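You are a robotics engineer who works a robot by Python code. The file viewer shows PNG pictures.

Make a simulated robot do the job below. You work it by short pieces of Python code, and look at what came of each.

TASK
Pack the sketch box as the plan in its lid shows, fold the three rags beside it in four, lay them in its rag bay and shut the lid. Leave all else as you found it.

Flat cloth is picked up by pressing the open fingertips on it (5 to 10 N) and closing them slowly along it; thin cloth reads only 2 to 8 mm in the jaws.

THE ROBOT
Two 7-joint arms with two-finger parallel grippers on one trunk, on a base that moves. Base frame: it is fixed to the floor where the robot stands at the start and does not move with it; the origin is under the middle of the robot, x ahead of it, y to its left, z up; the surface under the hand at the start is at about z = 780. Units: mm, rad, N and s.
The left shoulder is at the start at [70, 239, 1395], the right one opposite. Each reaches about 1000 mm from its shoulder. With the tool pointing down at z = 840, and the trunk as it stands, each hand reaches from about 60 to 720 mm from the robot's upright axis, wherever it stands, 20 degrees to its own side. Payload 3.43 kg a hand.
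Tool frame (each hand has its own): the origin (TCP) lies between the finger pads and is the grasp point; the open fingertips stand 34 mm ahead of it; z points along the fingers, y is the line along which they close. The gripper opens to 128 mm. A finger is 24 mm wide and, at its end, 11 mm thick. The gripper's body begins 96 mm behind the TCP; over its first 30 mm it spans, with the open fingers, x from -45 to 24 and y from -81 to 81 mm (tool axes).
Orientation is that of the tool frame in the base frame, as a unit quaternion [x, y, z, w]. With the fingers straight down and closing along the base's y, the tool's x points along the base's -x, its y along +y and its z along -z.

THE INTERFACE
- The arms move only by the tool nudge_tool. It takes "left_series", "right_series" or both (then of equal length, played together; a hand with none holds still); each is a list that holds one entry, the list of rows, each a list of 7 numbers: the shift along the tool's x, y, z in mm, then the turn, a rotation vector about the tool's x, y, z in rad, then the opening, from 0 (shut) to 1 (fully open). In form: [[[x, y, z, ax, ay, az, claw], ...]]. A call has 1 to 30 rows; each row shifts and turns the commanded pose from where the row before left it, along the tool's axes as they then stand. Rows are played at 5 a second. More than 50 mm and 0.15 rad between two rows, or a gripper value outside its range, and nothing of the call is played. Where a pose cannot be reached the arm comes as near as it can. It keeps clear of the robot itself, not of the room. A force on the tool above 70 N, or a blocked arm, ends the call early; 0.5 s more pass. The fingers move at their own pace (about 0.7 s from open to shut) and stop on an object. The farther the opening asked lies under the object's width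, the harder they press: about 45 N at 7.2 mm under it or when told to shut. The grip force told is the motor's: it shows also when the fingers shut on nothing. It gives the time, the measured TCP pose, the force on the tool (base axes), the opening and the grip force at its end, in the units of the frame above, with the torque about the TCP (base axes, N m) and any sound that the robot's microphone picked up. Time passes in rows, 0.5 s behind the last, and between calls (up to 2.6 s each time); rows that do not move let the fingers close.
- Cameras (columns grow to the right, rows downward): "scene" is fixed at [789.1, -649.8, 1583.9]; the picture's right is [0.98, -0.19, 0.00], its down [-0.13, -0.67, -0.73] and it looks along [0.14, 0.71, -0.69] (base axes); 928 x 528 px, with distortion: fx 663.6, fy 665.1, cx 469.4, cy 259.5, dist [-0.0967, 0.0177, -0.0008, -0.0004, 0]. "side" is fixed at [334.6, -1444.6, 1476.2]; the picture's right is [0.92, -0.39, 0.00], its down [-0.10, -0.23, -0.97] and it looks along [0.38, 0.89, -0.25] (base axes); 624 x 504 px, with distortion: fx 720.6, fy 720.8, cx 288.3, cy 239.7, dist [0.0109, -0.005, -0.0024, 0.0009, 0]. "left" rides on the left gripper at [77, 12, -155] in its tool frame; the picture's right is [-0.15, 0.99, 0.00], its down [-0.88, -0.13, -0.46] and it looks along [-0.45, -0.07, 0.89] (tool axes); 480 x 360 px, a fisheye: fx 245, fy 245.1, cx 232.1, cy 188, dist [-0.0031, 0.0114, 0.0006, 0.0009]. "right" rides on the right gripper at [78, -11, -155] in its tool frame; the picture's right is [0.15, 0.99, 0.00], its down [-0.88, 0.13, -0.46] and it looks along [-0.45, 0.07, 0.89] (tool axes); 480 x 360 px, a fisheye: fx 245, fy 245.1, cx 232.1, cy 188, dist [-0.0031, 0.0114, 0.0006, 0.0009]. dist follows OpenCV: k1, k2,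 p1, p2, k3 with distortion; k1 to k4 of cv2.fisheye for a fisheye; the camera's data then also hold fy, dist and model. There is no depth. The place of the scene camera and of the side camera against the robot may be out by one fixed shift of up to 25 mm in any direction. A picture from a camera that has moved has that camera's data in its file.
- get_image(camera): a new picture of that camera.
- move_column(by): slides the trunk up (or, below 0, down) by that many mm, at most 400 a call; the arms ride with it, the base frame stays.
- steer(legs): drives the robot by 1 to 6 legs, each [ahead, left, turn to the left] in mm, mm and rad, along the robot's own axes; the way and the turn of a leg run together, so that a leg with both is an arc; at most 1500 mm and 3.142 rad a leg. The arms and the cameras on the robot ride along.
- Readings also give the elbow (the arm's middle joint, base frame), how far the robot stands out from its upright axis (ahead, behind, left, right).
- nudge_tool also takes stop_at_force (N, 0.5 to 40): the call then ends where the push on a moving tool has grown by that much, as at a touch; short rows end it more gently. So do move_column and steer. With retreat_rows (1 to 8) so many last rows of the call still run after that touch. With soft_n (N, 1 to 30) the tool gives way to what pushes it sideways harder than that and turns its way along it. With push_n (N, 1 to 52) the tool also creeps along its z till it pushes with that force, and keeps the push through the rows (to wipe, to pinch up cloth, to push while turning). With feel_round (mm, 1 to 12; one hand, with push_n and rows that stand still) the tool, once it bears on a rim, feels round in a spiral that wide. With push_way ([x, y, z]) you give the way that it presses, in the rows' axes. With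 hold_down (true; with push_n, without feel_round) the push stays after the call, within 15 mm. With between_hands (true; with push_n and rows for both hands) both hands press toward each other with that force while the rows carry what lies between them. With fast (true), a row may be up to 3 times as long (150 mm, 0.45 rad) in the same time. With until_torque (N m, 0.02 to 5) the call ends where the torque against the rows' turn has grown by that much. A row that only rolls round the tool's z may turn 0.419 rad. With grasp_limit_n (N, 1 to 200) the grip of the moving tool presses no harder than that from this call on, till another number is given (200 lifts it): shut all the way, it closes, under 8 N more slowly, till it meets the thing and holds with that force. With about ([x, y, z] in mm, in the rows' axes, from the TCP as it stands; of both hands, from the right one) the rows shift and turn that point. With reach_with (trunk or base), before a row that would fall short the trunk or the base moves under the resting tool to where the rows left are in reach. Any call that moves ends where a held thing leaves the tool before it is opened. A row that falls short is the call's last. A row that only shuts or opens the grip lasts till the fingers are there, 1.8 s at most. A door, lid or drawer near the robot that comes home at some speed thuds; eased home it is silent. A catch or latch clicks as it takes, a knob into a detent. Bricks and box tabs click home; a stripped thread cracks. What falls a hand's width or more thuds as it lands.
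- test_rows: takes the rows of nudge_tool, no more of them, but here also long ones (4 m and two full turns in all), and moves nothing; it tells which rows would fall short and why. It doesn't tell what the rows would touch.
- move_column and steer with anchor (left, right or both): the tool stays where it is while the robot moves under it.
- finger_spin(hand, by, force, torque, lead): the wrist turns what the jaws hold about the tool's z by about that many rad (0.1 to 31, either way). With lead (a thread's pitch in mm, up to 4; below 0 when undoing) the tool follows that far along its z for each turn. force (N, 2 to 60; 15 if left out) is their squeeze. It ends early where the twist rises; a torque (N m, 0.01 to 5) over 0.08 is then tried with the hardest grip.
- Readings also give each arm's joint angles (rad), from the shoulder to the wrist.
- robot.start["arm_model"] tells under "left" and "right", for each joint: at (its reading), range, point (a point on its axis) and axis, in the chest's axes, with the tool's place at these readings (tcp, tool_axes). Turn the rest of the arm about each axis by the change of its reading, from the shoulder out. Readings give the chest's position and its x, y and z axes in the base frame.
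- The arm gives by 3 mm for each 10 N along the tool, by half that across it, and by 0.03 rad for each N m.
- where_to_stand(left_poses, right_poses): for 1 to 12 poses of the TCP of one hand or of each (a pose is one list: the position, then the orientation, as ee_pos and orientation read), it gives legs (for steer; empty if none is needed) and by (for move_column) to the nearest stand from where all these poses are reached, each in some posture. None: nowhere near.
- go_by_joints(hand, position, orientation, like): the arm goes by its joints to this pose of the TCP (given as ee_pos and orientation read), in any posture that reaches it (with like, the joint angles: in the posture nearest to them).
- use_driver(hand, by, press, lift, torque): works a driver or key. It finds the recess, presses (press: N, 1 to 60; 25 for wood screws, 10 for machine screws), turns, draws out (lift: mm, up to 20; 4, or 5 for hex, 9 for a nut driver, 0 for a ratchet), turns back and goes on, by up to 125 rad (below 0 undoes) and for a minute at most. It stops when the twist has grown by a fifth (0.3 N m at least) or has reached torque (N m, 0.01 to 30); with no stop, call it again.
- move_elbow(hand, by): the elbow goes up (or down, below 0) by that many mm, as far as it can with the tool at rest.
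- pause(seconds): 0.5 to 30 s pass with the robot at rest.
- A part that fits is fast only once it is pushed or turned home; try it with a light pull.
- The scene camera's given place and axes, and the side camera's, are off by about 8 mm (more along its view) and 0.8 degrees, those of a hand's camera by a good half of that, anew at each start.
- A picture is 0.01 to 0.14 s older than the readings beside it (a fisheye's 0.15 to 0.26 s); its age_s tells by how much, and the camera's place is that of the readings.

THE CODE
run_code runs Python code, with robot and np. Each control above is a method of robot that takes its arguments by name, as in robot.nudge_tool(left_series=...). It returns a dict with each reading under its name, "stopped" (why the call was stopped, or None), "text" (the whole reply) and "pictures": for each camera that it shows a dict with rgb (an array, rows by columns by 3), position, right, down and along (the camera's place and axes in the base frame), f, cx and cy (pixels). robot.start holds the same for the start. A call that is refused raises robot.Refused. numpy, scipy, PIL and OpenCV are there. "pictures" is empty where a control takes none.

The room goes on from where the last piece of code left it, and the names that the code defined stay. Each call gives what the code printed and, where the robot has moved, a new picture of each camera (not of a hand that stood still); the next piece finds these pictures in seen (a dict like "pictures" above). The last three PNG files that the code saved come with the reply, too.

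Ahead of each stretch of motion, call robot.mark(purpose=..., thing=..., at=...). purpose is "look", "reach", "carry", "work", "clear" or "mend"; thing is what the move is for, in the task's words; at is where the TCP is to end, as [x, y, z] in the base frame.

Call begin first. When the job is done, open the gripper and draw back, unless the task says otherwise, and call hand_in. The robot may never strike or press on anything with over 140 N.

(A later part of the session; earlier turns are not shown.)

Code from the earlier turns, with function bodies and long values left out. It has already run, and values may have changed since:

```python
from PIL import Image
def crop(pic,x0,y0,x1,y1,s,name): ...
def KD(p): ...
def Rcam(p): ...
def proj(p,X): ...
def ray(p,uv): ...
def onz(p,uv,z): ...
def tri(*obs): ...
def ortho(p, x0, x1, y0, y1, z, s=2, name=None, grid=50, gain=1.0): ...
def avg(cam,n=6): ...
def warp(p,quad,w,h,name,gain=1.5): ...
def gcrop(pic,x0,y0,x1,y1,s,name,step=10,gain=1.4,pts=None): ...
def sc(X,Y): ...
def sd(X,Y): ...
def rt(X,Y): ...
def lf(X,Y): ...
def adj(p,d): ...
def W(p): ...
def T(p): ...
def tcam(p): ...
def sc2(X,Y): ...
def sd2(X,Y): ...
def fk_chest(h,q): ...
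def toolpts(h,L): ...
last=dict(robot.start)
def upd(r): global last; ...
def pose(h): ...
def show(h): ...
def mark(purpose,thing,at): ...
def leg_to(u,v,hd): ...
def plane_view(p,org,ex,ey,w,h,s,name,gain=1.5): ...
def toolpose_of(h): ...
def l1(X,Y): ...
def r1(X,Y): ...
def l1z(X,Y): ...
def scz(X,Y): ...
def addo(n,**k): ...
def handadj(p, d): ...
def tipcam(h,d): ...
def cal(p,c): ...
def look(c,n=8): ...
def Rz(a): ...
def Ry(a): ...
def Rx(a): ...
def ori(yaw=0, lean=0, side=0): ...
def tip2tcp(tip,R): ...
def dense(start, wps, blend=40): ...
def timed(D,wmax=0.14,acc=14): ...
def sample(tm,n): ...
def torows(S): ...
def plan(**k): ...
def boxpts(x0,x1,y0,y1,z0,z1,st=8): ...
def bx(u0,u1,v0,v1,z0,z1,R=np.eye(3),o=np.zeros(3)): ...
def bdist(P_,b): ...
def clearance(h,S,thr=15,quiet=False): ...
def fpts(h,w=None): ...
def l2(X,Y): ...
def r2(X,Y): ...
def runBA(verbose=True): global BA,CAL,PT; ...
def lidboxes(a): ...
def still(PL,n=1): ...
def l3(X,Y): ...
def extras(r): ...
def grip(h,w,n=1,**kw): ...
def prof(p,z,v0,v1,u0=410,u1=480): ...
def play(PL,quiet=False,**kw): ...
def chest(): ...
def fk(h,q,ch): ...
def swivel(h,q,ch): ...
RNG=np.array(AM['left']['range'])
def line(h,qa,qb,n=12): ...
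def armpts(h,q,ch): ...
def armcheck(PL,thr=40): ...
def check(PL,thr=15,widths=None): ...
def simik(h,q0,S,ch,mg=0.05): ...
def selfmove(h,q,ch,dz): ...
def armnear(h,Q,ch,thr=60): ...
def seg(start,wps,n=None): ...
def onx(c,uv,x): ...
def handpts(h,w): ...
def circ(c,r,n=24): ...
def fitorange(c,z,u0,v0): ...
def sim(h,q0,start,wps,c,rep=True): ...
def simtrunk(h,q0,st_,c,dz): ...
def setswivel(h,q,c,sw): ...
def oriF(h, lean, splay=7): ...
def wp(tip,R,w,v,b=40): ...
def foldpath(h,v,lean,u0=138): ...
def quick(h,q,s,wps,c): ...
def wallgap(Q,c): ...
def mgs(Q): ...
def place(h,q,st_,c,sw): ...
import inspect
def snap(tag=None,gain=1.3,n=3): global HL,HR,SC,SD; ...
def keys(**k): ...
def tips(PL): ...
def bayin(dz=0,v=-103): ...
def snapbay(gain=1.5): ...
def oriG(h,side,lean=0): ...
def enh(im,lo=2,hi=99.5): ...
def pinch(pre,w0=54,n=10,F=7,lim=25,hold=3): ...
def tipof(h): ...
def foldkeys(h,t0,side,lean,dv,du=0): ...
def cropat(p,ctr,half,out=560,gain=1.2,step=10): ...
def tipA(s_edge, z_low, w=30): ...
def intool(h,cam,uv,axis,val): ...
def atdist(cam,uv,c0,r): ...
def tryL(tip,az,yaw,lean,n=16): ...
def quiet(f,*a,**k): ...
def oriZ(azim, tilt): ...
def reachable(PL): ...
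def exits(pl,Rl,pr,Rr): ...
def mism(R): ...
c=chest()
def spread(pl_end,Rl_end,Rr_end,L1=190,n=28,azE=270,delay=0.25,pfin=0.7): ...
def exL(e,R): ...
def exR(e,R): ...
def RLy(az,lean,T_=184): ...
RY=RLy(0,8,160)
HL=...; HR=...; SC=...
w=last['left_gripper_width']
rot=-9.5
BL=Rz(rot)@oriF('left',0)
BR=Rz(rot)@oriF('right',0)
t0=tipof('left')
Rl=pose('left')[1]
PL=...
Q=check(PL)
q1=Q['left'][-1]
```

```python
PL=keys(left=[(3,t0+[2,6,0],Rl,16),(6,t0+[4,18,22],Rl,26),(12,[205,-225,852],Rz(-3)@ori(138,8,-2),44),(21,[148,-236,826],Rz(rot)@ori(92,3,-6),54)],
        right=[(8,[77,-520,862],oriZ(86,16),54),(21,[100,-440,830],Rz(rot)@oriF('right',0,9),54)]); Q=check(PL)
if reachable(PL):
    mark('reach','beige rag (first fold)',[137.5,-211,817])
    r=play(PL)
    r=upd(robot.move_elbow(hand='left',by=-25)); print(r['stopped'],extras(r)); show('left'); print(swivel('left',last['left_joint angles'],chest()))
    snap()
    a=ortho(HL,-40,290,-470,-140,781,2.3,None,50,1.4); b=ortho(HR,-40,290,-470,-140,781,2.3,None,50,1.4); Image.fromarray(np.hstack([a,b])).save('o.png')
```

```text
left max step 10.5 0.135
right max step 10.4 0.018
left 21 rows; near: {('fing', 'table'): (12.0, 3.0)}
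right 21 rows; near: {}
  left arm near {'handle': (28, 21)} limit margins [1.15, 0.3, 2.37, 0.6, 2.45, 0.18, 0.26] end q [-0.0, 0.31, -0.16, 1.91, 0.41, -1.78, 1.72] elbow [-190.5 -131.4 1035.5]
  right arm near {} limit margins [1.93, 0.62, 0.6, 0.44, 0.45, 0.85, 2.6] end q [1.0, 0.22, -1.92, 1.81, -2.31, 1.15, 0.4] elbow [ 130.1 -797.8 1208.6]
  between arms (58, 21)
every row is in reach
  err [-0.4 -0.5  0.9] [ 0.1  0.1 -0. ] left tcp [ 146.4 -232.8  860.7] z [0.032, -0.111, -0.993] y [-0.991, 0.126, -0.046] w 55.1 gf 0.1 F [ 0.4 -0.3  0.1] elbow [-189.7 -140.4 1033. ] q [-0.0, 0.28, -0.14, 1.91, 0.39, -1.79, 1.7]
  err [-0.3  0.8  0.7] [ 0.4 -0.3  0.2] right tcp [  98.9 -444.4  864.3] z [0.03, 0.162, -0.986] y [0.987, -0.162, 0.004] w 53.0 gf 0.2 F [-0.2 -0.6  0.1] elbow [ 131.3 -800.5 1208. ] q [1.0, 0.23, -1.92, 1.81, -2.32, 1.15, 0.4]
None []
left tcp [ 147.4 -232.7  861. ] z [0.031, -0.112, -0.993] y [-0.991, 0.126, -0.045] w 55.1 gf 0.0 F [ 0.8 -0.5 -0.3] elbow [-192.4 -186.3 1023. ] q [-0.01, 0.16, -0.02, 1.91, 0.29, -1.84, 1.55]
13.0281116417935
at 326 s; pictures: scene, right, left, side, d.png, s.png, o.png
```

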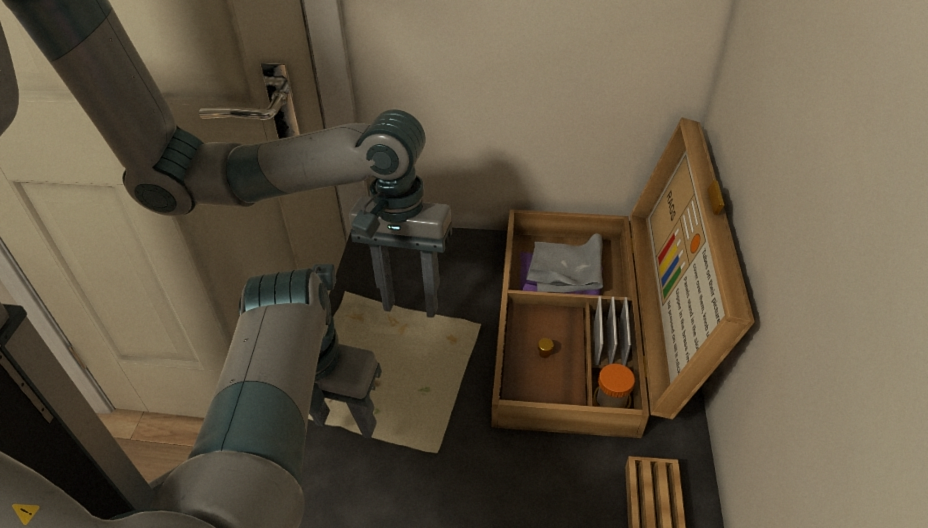

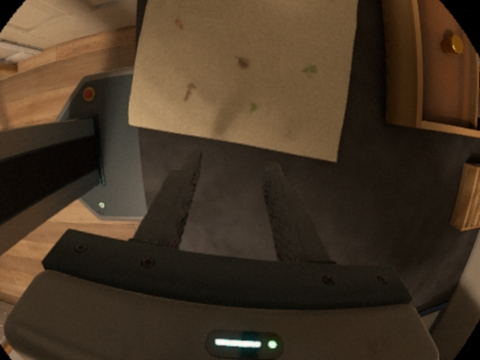

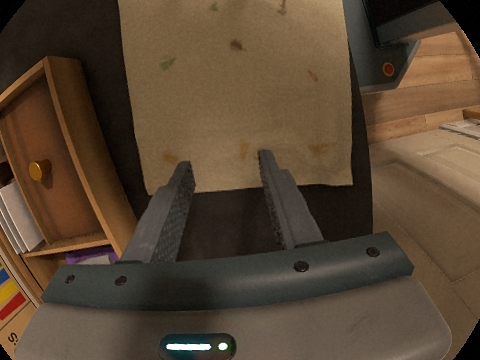

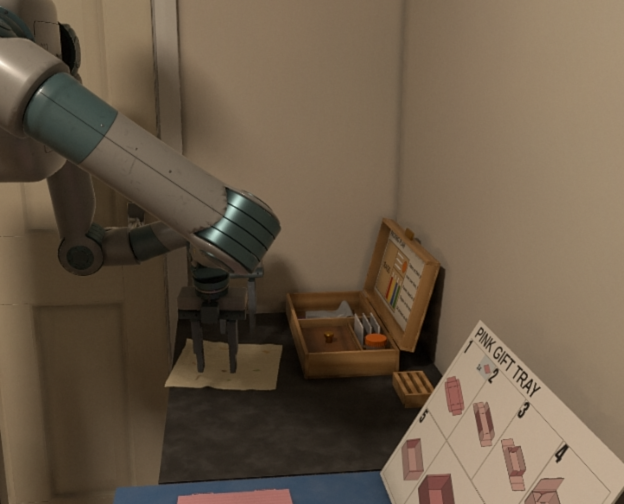

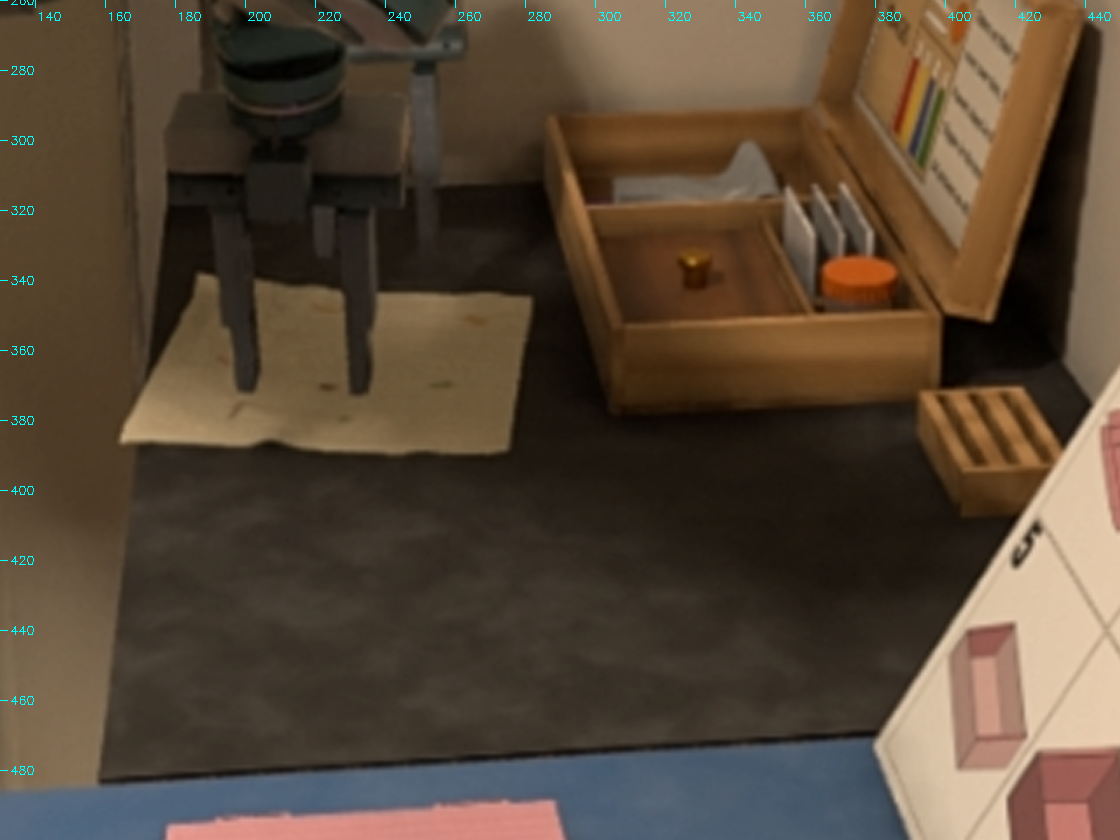

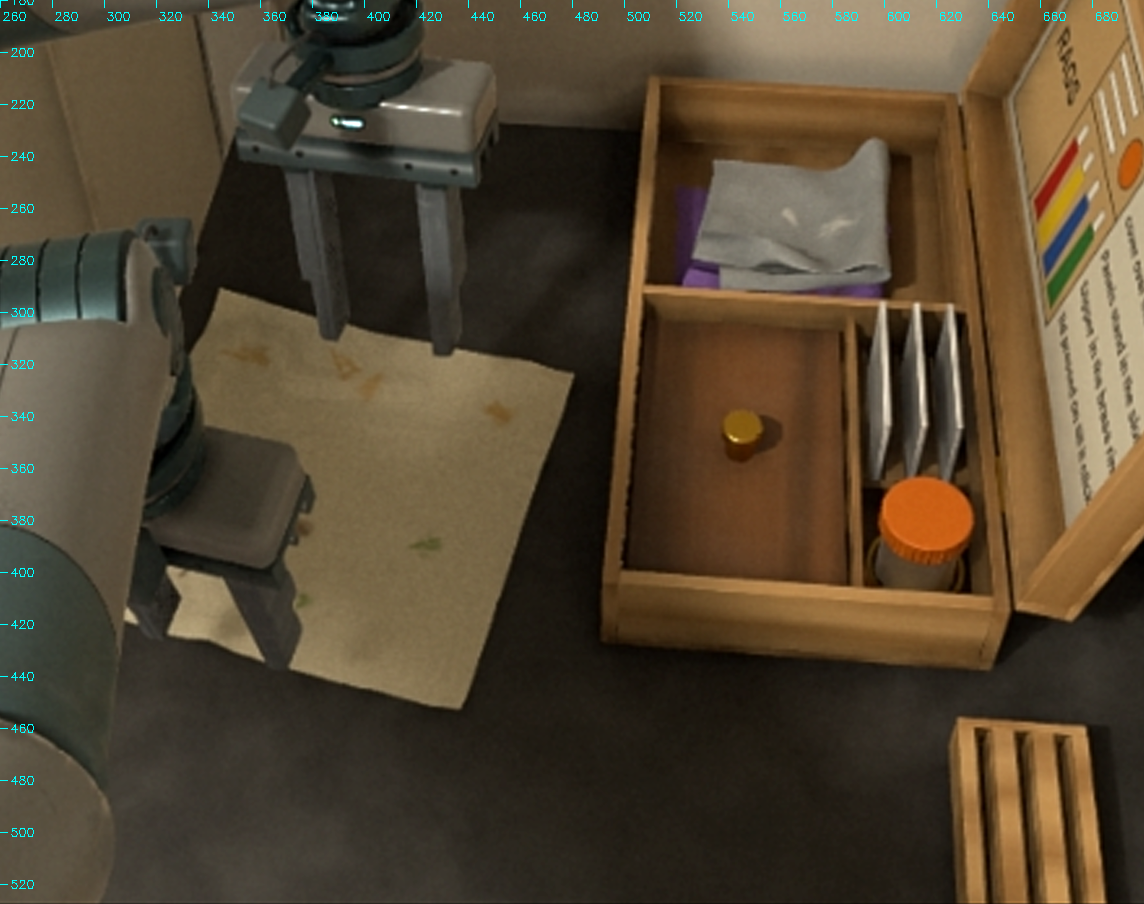

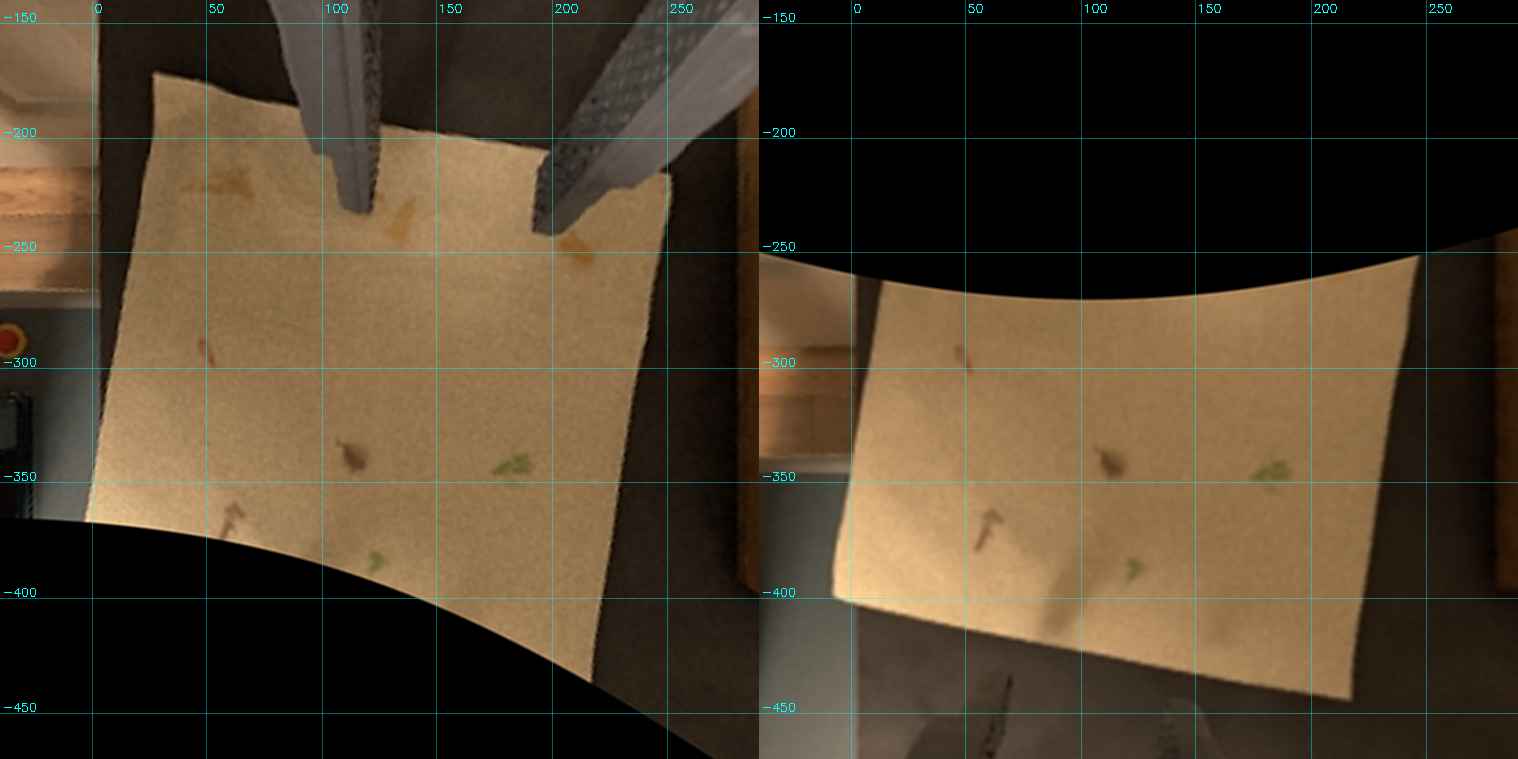

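```python
c=chest(); rot=-10; BL=Rz(rot)@oriF('left',0); BR=Rz(rot)@oriF('right',0)
def simseq(q,start,steps,h='left'):
    for name,tip,R in steps:
        S=seg(start,[(tip2tcp(tip,R),R,0,20)]); Q=simik(h,q,S,c); q=Q[-1]; start=S[-1]
        print(f'{name:8s} elbow',fk(h,q,c)[2][3].round(),'sw',round(swivel(h,q,c)),'gap',wallgap(Q,c),'mg',np.minimum(Q-RNG[:,0],RNG[:,1]-Q).min().round(2))
    return q,start
st=(*pose('left'),54)
q_,s_=simseq(last['left_joint angles'],st,[('pinch',[135.5,-217,783],BL),('up',[232,-280,895],oriF('left',12)),('lay',[125,-280,793],oriF('left',24)),('rel',[90,-283,860],oriF('left',20))])
print('yaw 0:'); simseq(q_,s_,[('hover',[160,-372,845],ori(0,4)),('pinch2',[163,-372,783],ori(0,0)),('lift',[178,-360,908],ori(8,12)),('front',[240,-112,920],ori(90,14,-4)),('bay',[414,-110,825],ori(90,6,-2))])
```

```text
pinch    elbow [-200. -171. 1025.] sw 17 gap 68 mg 0.17
up       elbow [-138. -226. 1026.] sw 5 gap 68 mg 0.16
lay      elbow [-326. -224. 1030.] sw 7 gap 121 mg 0.16
rel      elbow [-333. -223. 1032.] sw 6 gap 132 mg 0.26
yaw 0:
hover    elbow [-106. -146. 1047.] sw 29 gap 41 mg 0.19
pinch2   elbow [-103. -157. 1045.] sw 29 gap 43 mg 0.19
lift     elbow [-107. -140. 1048.] sw 28 gap 37 mg 0.12
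front    elbow [-136. -128. 1045.] sw 17 gap 19 mg 0.12
bay      elbow [  49. -153. 1129.] sw 13 gap 25 mg 0.17
at 326 s; pictures: none, as the robot has not moved
```

```python
PL=keys(left=[(4,[137,-218,802],BL,54),(6,[136,-216.5,788.5],BL,54)],right=[(4,[107,-404,802],BR,54),(6,[107.7,-402,788.5],BR,54)]); Q=check(PL)
if reachable(PL):
    r=play(PL)
    pinch({'left':(3,2),'right':(3,2)},F=7,hold=4)
    snap()
    a=ortho(HL,-40,290,-470,-140,781,2.3,None,50,1.4); b=ortho(HR,-40,290,-470,-140,781,2.3,None,50,1.4); Image.fromarray(np.hstack([a,b])).save('o.png')
```

```text
left max step 10.9 0.023
right max step 15.9 0.016
left 6 rows; near: {('fing', 'table'): (7.0, 6.0)}
right 6 rows; near: {('fing', 'table'): (7.0, 6.0)}
  left arm near {} limit margins [1.13, 0.57, 2.54, 0.61, 2.53, 0.17, 1.45] end q [-0.02, 0.2, -0.01, 1.79, 0.33, -1.77, 1.48] elbow [-199.2 -170.8 1025.3]
  right arm near {} limit margins [1.96, 0.5, 0.63, 0.7, 0.54, 0.85, 2.6] end q [0.95, 0.1, -1.93, 1.59, -2.29, 1.12, 0.35] elbow [ 120.7 -745.3 1188.6]
  between arms (32, 6)
every row is in reach
  err [-0.6 -0.3 -0.3] [0.1 0.2 0.2] left tcp [ 136.1 -212.7  821.9] z [-0.025, -0.119, -0.993] y [-0.985, 0.17, 0.004] w 55.1 gf 0.0 F [ 0.8 -0.2  1.1] elbow [-197.5 -173.2 1025. ] q [-0.02, 0.19, -0.01, 1.79, 0.32, -1.78, 1.48]
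  err [-0.2  0.1 -0.9] [-0.3  0.2  0.1] right tcp [ 106.8 -406.   821.3] z [0.018, 0.114, -0.993] y [0.985, -0.173, -0.002] w 53.0 gf 0.0 F [-0.1  0.1  0.5] elbow [ 123.5 -744.3 1189. ] q [0.96, 0.09, -1.94, 1.59, -2.28, 1.12, 0.35]
None [] 343.8
left tcp [ 136.5 -213.1  816.6] z [-0.022, -0.119, -0.993] y [-0.985, 0.17, 0.002] w 3.2 gf 28.3 F [-0.1 -1.2  7.5] elbow [-196.9 -175.1 1025. ] q [-0.02, 0.19, -0.01, 1.78, 0.31, -1.76, 1.47]
right tcp [ 107.4 -404.8  816.6] z [0.02, 0.11, -0.994] y [0.985, -0.17, 0.001] w 2.7 gf 27.6 F [-1.3 -0.3  6.8] elbow [ 121.4 -740.8 1186. ] q [0.95, 0.09, -1.94, 1.57, -2.28, 1.12, 0.34]
at 344 s; pictures: scene, right, left, side, d.png, s.png, o.png
```

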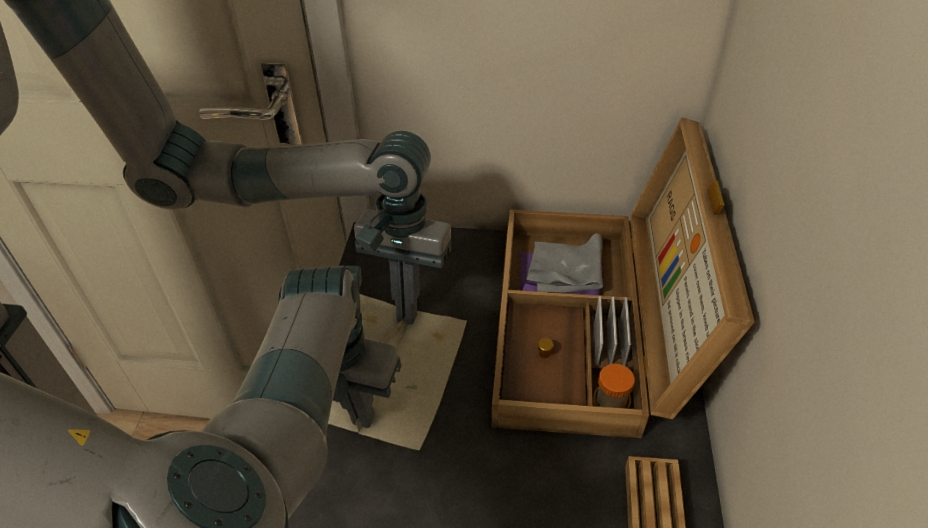

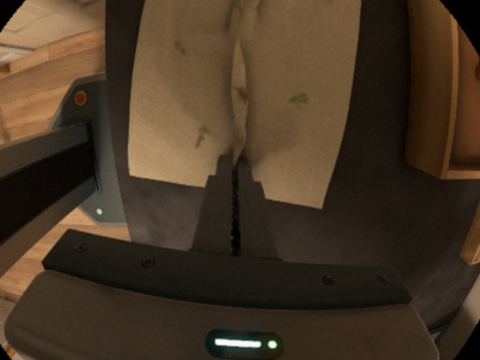

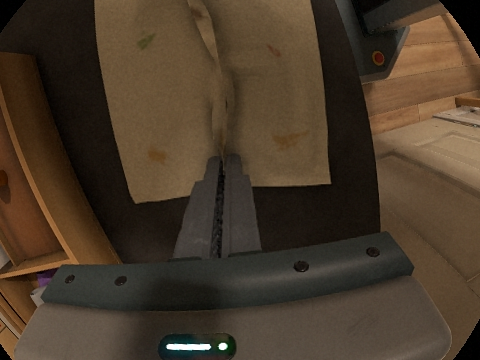

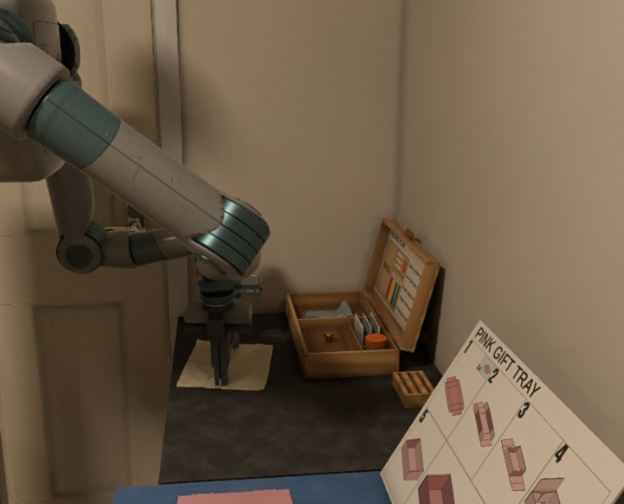

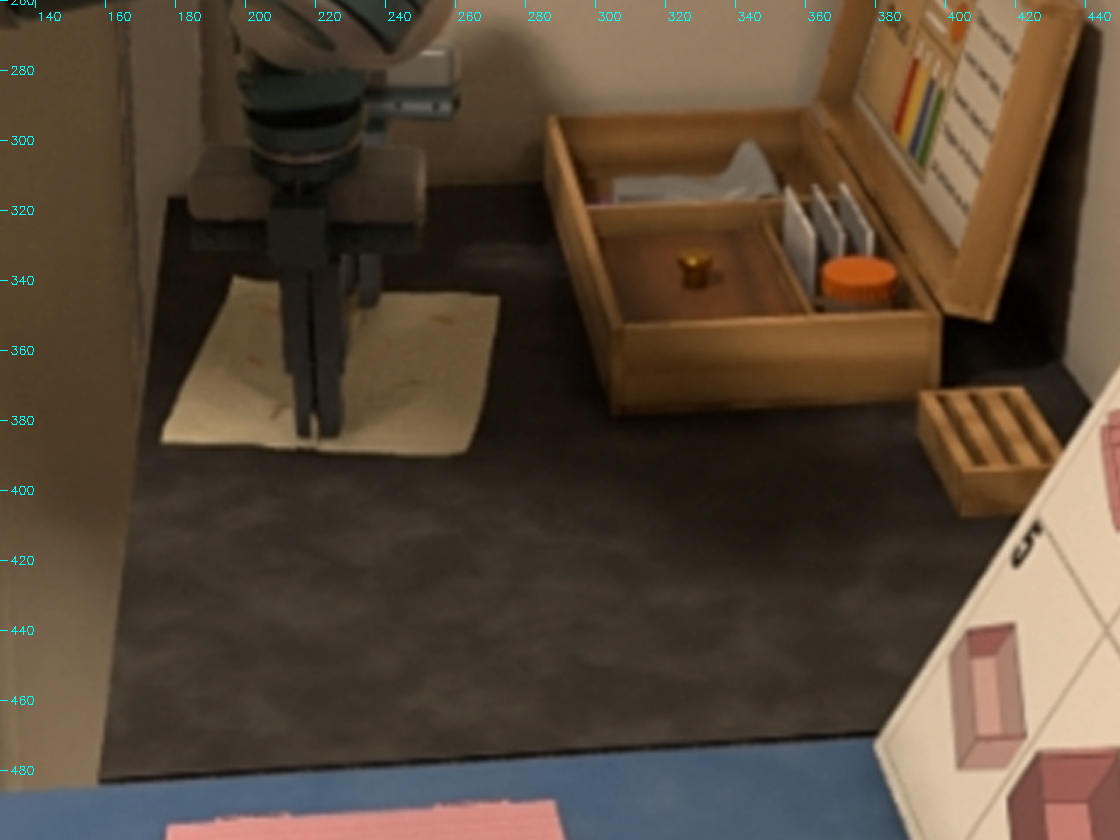

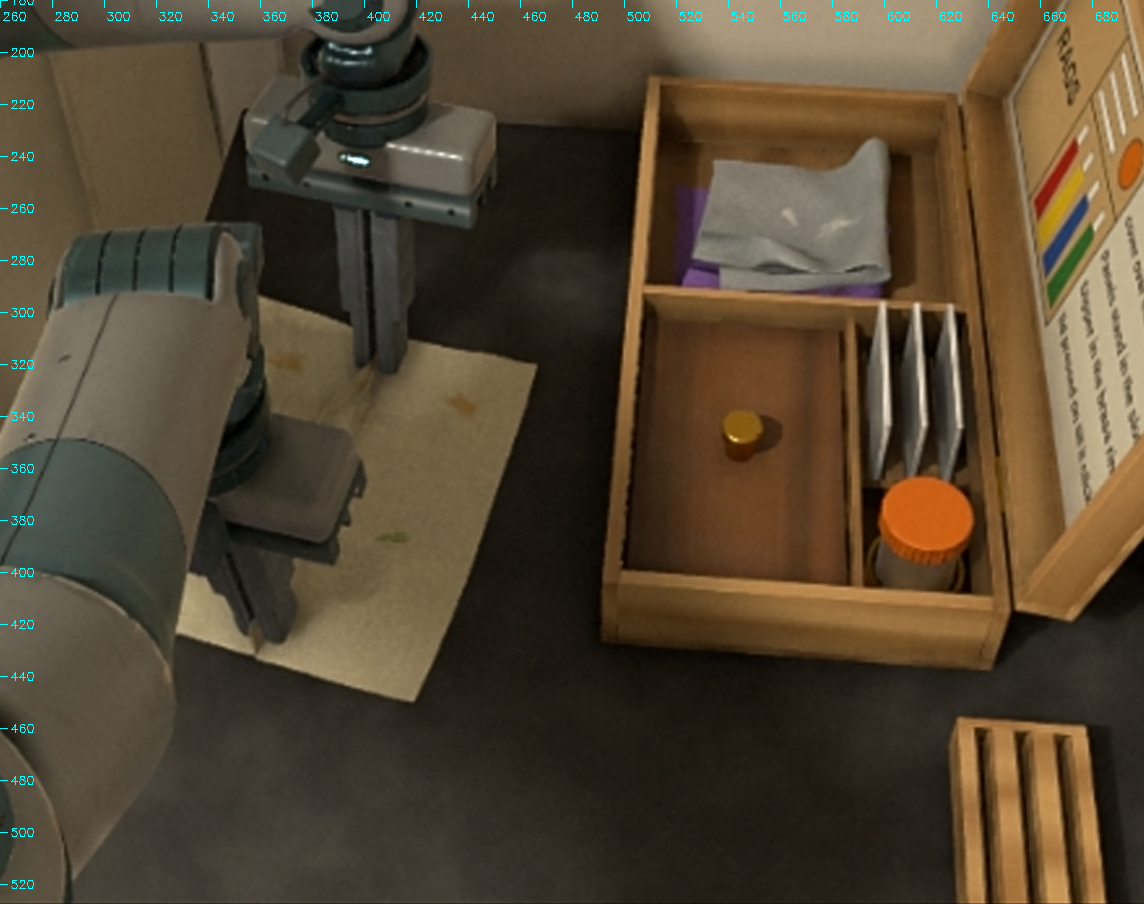

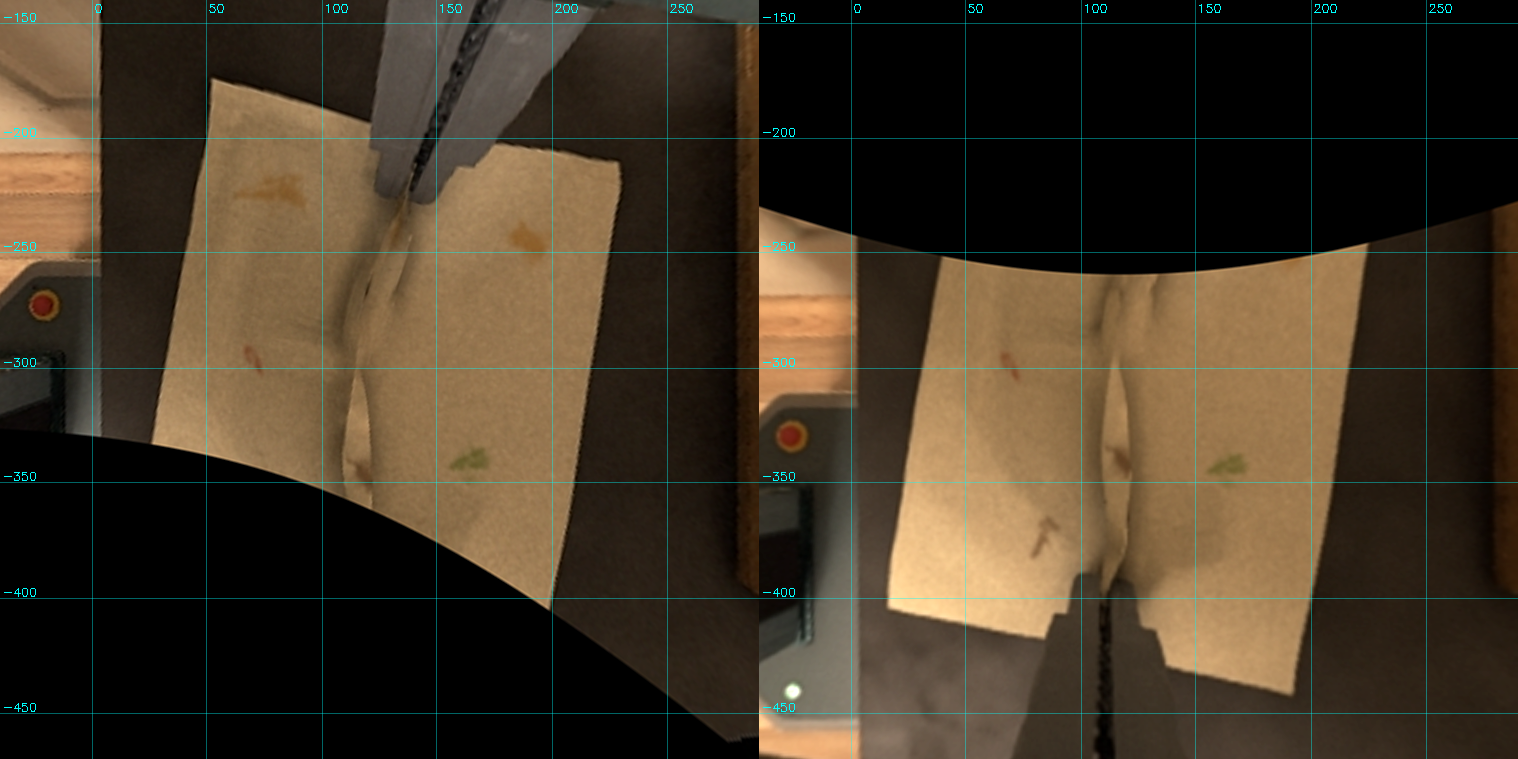

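```python
snap()
show('left');show('right')
```

```text
left tcp [ 136.5 -213.1  816.6] z [-0.022, -0.119, -0.993] y [-0.985, 0.17, 0.002] w 3.2 gf 28.3 F [-0.1 -1.2  7.5] elbow [-196.9 -175.1 1025. ] q [-0.02, 0.19, -0.01, 1.78, 0.31, -1.76, 1.47]
right tcp [ 107.4 -404.8  816.6] z [0.02, 0.11, -0.994] y [0.985, -0.17, 0.001] w 2.7 gf 27.6 F [-1.3 -0.3  6.8] elbow [ 121.4 -740.8 1186. ] q [0.95, 0.09, -1.94, 1.57, -2.28, 1.12, 0.34]
at 344 s; pictures: h.png, d.png, s.png
```

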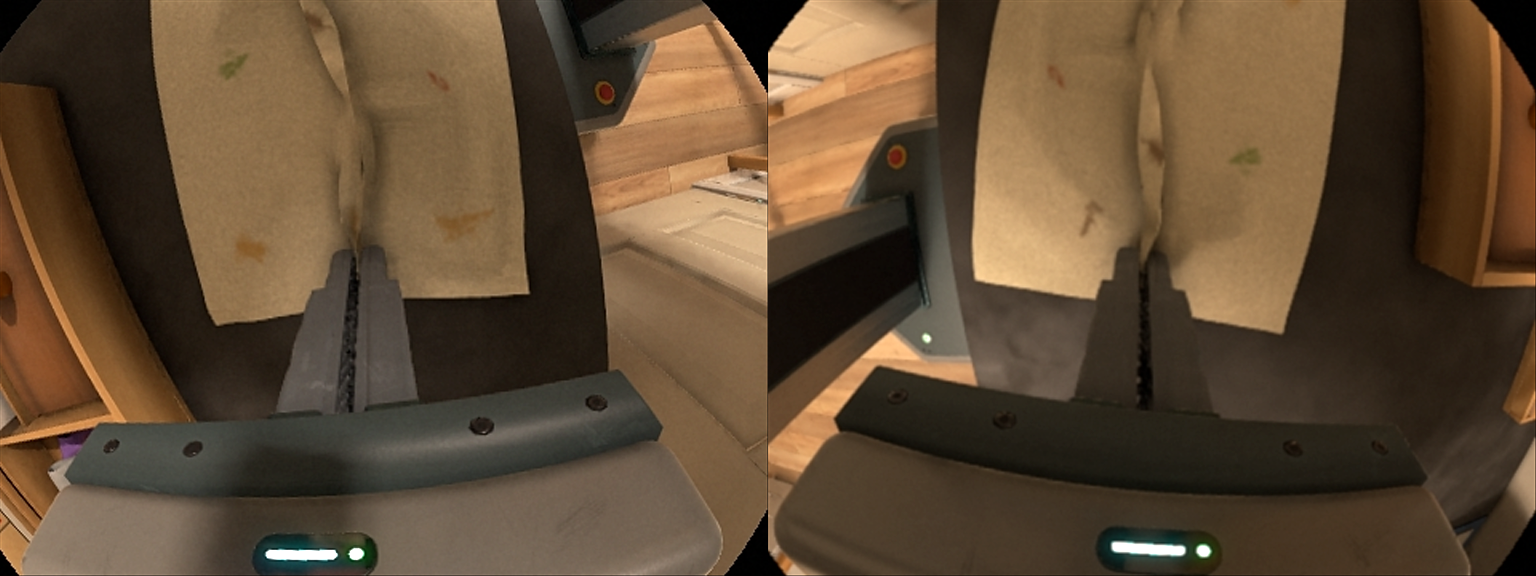

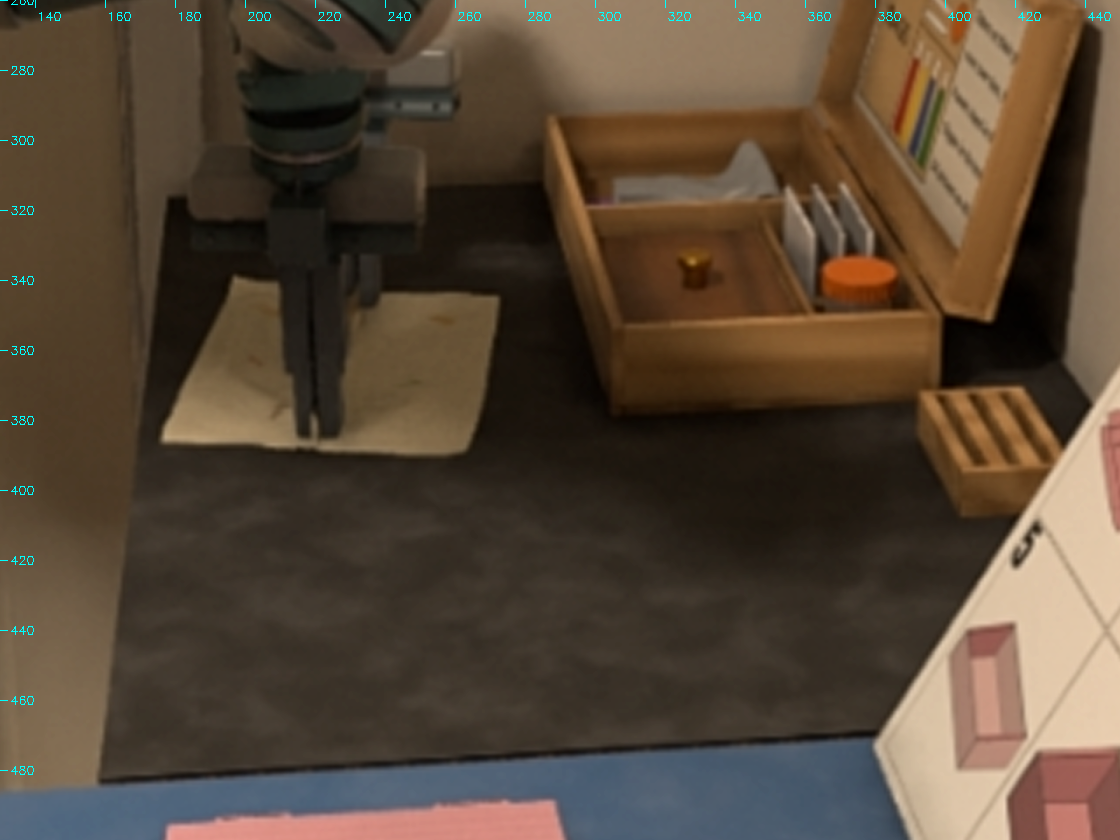

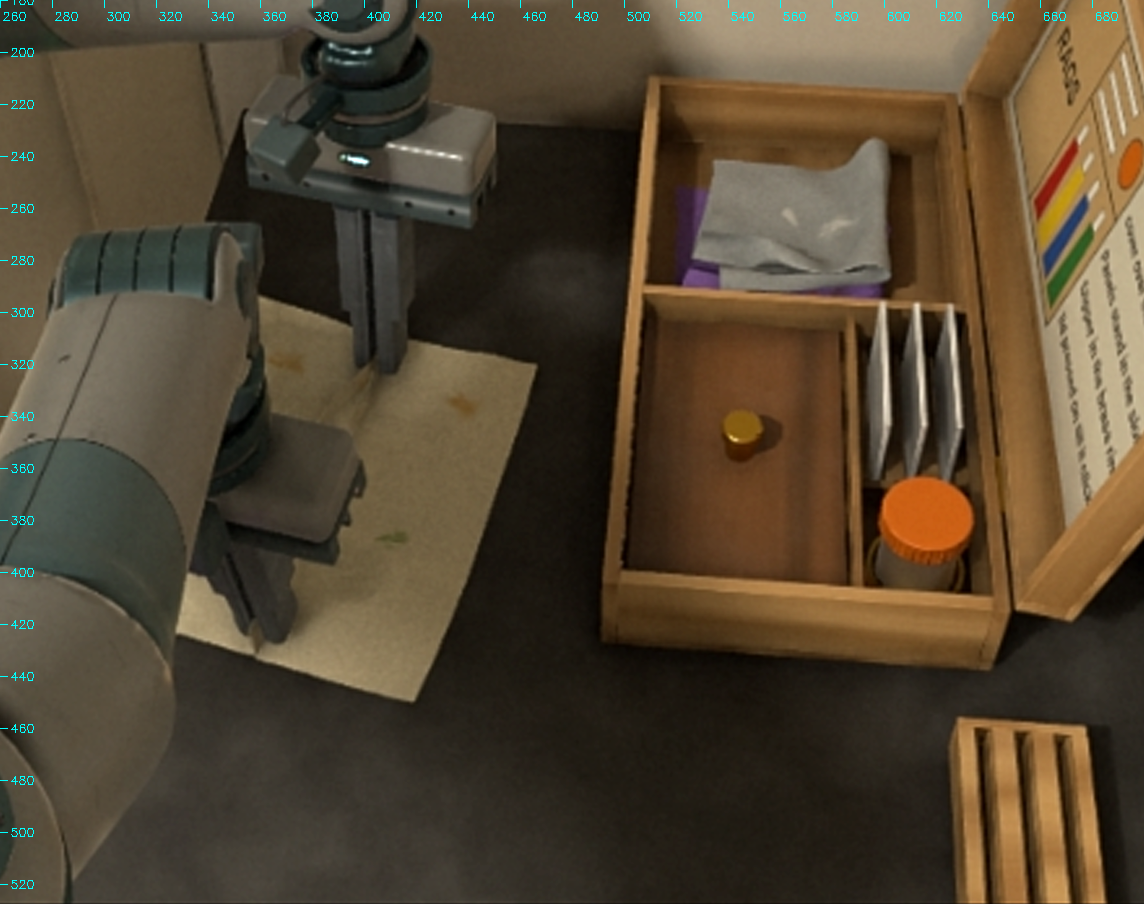

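```python
tl=tipof('left'); tr=tipof('right'); print(tl,tr)
c0=(tl+tr)/2; half=np.linalg.norm((tl-tr)[:2])/2; a0=np.degrees(np.arctan2((tl-tr)[0],(tl-tr)[1])); print(c0,half,a0)
def two(cu,cv,z,f):
    a=np.radians(a0*(1-f)); d=np.array([np.sin(a),np.cos(a),0])*half
    c=np.array([cu,cv,z+3.0]); return c+d,c-d
KS=[(4,140,-316,836,0.15,0.2),(9,194,-352,895,0.75,0.45),(14,232,-374,895,1,0.55),(18,200,-374,850,1,0.75),(25,125,-374,794,1,1)]
KL=[];KR=[]
for row,cu,cv,z,f,lf in KS:
    l,r_=two(cu,cv,z,f)
    KL.append((row,l,Rz(-10*(1-f))@oriF('left',22*lf),0)); KR.append((row,r_,Rz(-10*(1-f))@oriF('right',12*lf),0))
PL=keys(left=KL,right=KR); PL=still(PL,2)
c=chest(); Q=check(PL); print(wallgap(Q['left'],c), reachable(PL))
print(np.round(Q['left'][-1],2),np.round(Q['right'][-1],2))
```

```text
[ 135.7 -217.2  782.8] [ 108.1 -401.   782.8]
[ 121.9 -309.1  782.8] 92.9672700219367 8.535830620401363
left max step 19.2 0.033
right max step 22.0 0.028
left 27 rows; near: {('fing', 'table'): (1.4, 0.0)}
right 27 rows; near: {('fing', 'table'): (1.5, 0.0)}
  left arm near {} limit margins [0.85, 0.47, 2.52, 0.49, 2.53, 0.09, 1.33] end q [-0.3, 0.07, -0.04, 2.02, 0.15, -1.33, 1.61] elbow [-316.8 -224.7 1027.6]
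  right arm near {} limit margins [1.75, 0.49, 0.55, 0.73, 0.29, 0.8, 2.64] end q [0.97, 0.23, -2.01, 1.79, -2.57, 1.17, 0.34] elbow [ 119.2 -803.7 1197.7]
  between arms (28, 18)
every row is in reach
71 True
[-0.3  0.1 -0.   2.   0.1 -1.3  1.6] [ 1.   0.2 -2.   1.8 -2.6  1.2  0.3]
at 344 s; pictures: scene, side
```

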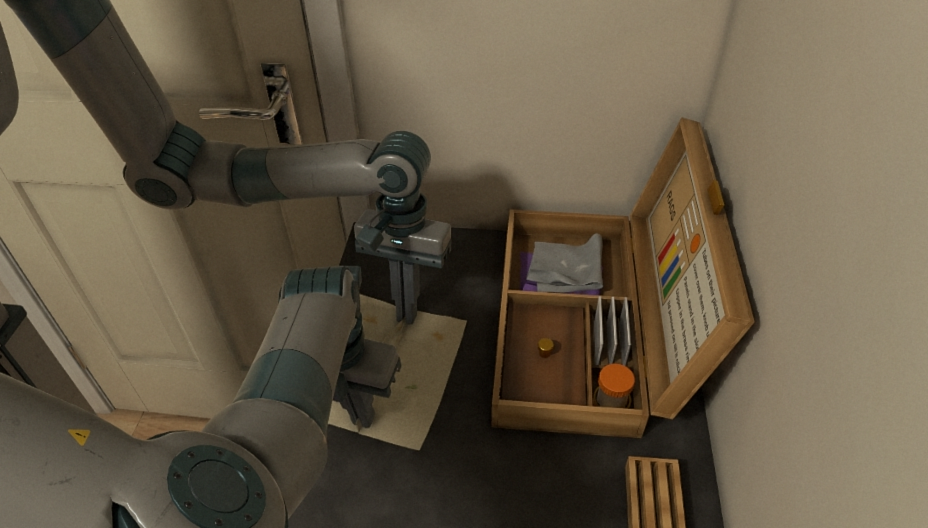

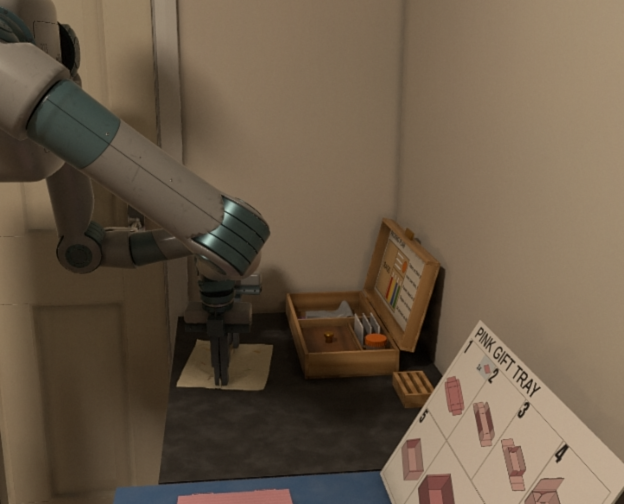

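```python
mark('work','beige rag (first fold)',PL['left'][-1][0])
r=play(PL)
snap()
```

```text
err [-0.8  0.4 -3. ] [ 0.1  0.3 -0.2] left tcp [ 111.6 -276.5  825.3] z [0.366, -0.121, -0.923] y [-0.929, 0.005, -0.37] w 3.0 gf 27.8 F [ 1.2 -0.3 -0.9] elbow [-314.6 -227.8 1028. ] q [-0.3, 0.07, -0.04, 2.02, 0.16, -1.33, 1.6]
  err [-0.9 -1.2 -3.1] [ 0.4  0.1 -0.5] right tcp [ 117.1 -472.3  826.9] z [0.207, 0.126, -0.97] y [0.978, -0.01, 0.207] w 2.7 gf 27.5 F [-0.4  0.2  0.4] elbow [ 118.1 -808.7 1191. ] q [0.96, 0.24, -2.0, 1.78, -2.58, 1.17, 0.33]
at 350 s; pictures: scene, right, left, side, h.png, d.png, s.png
```

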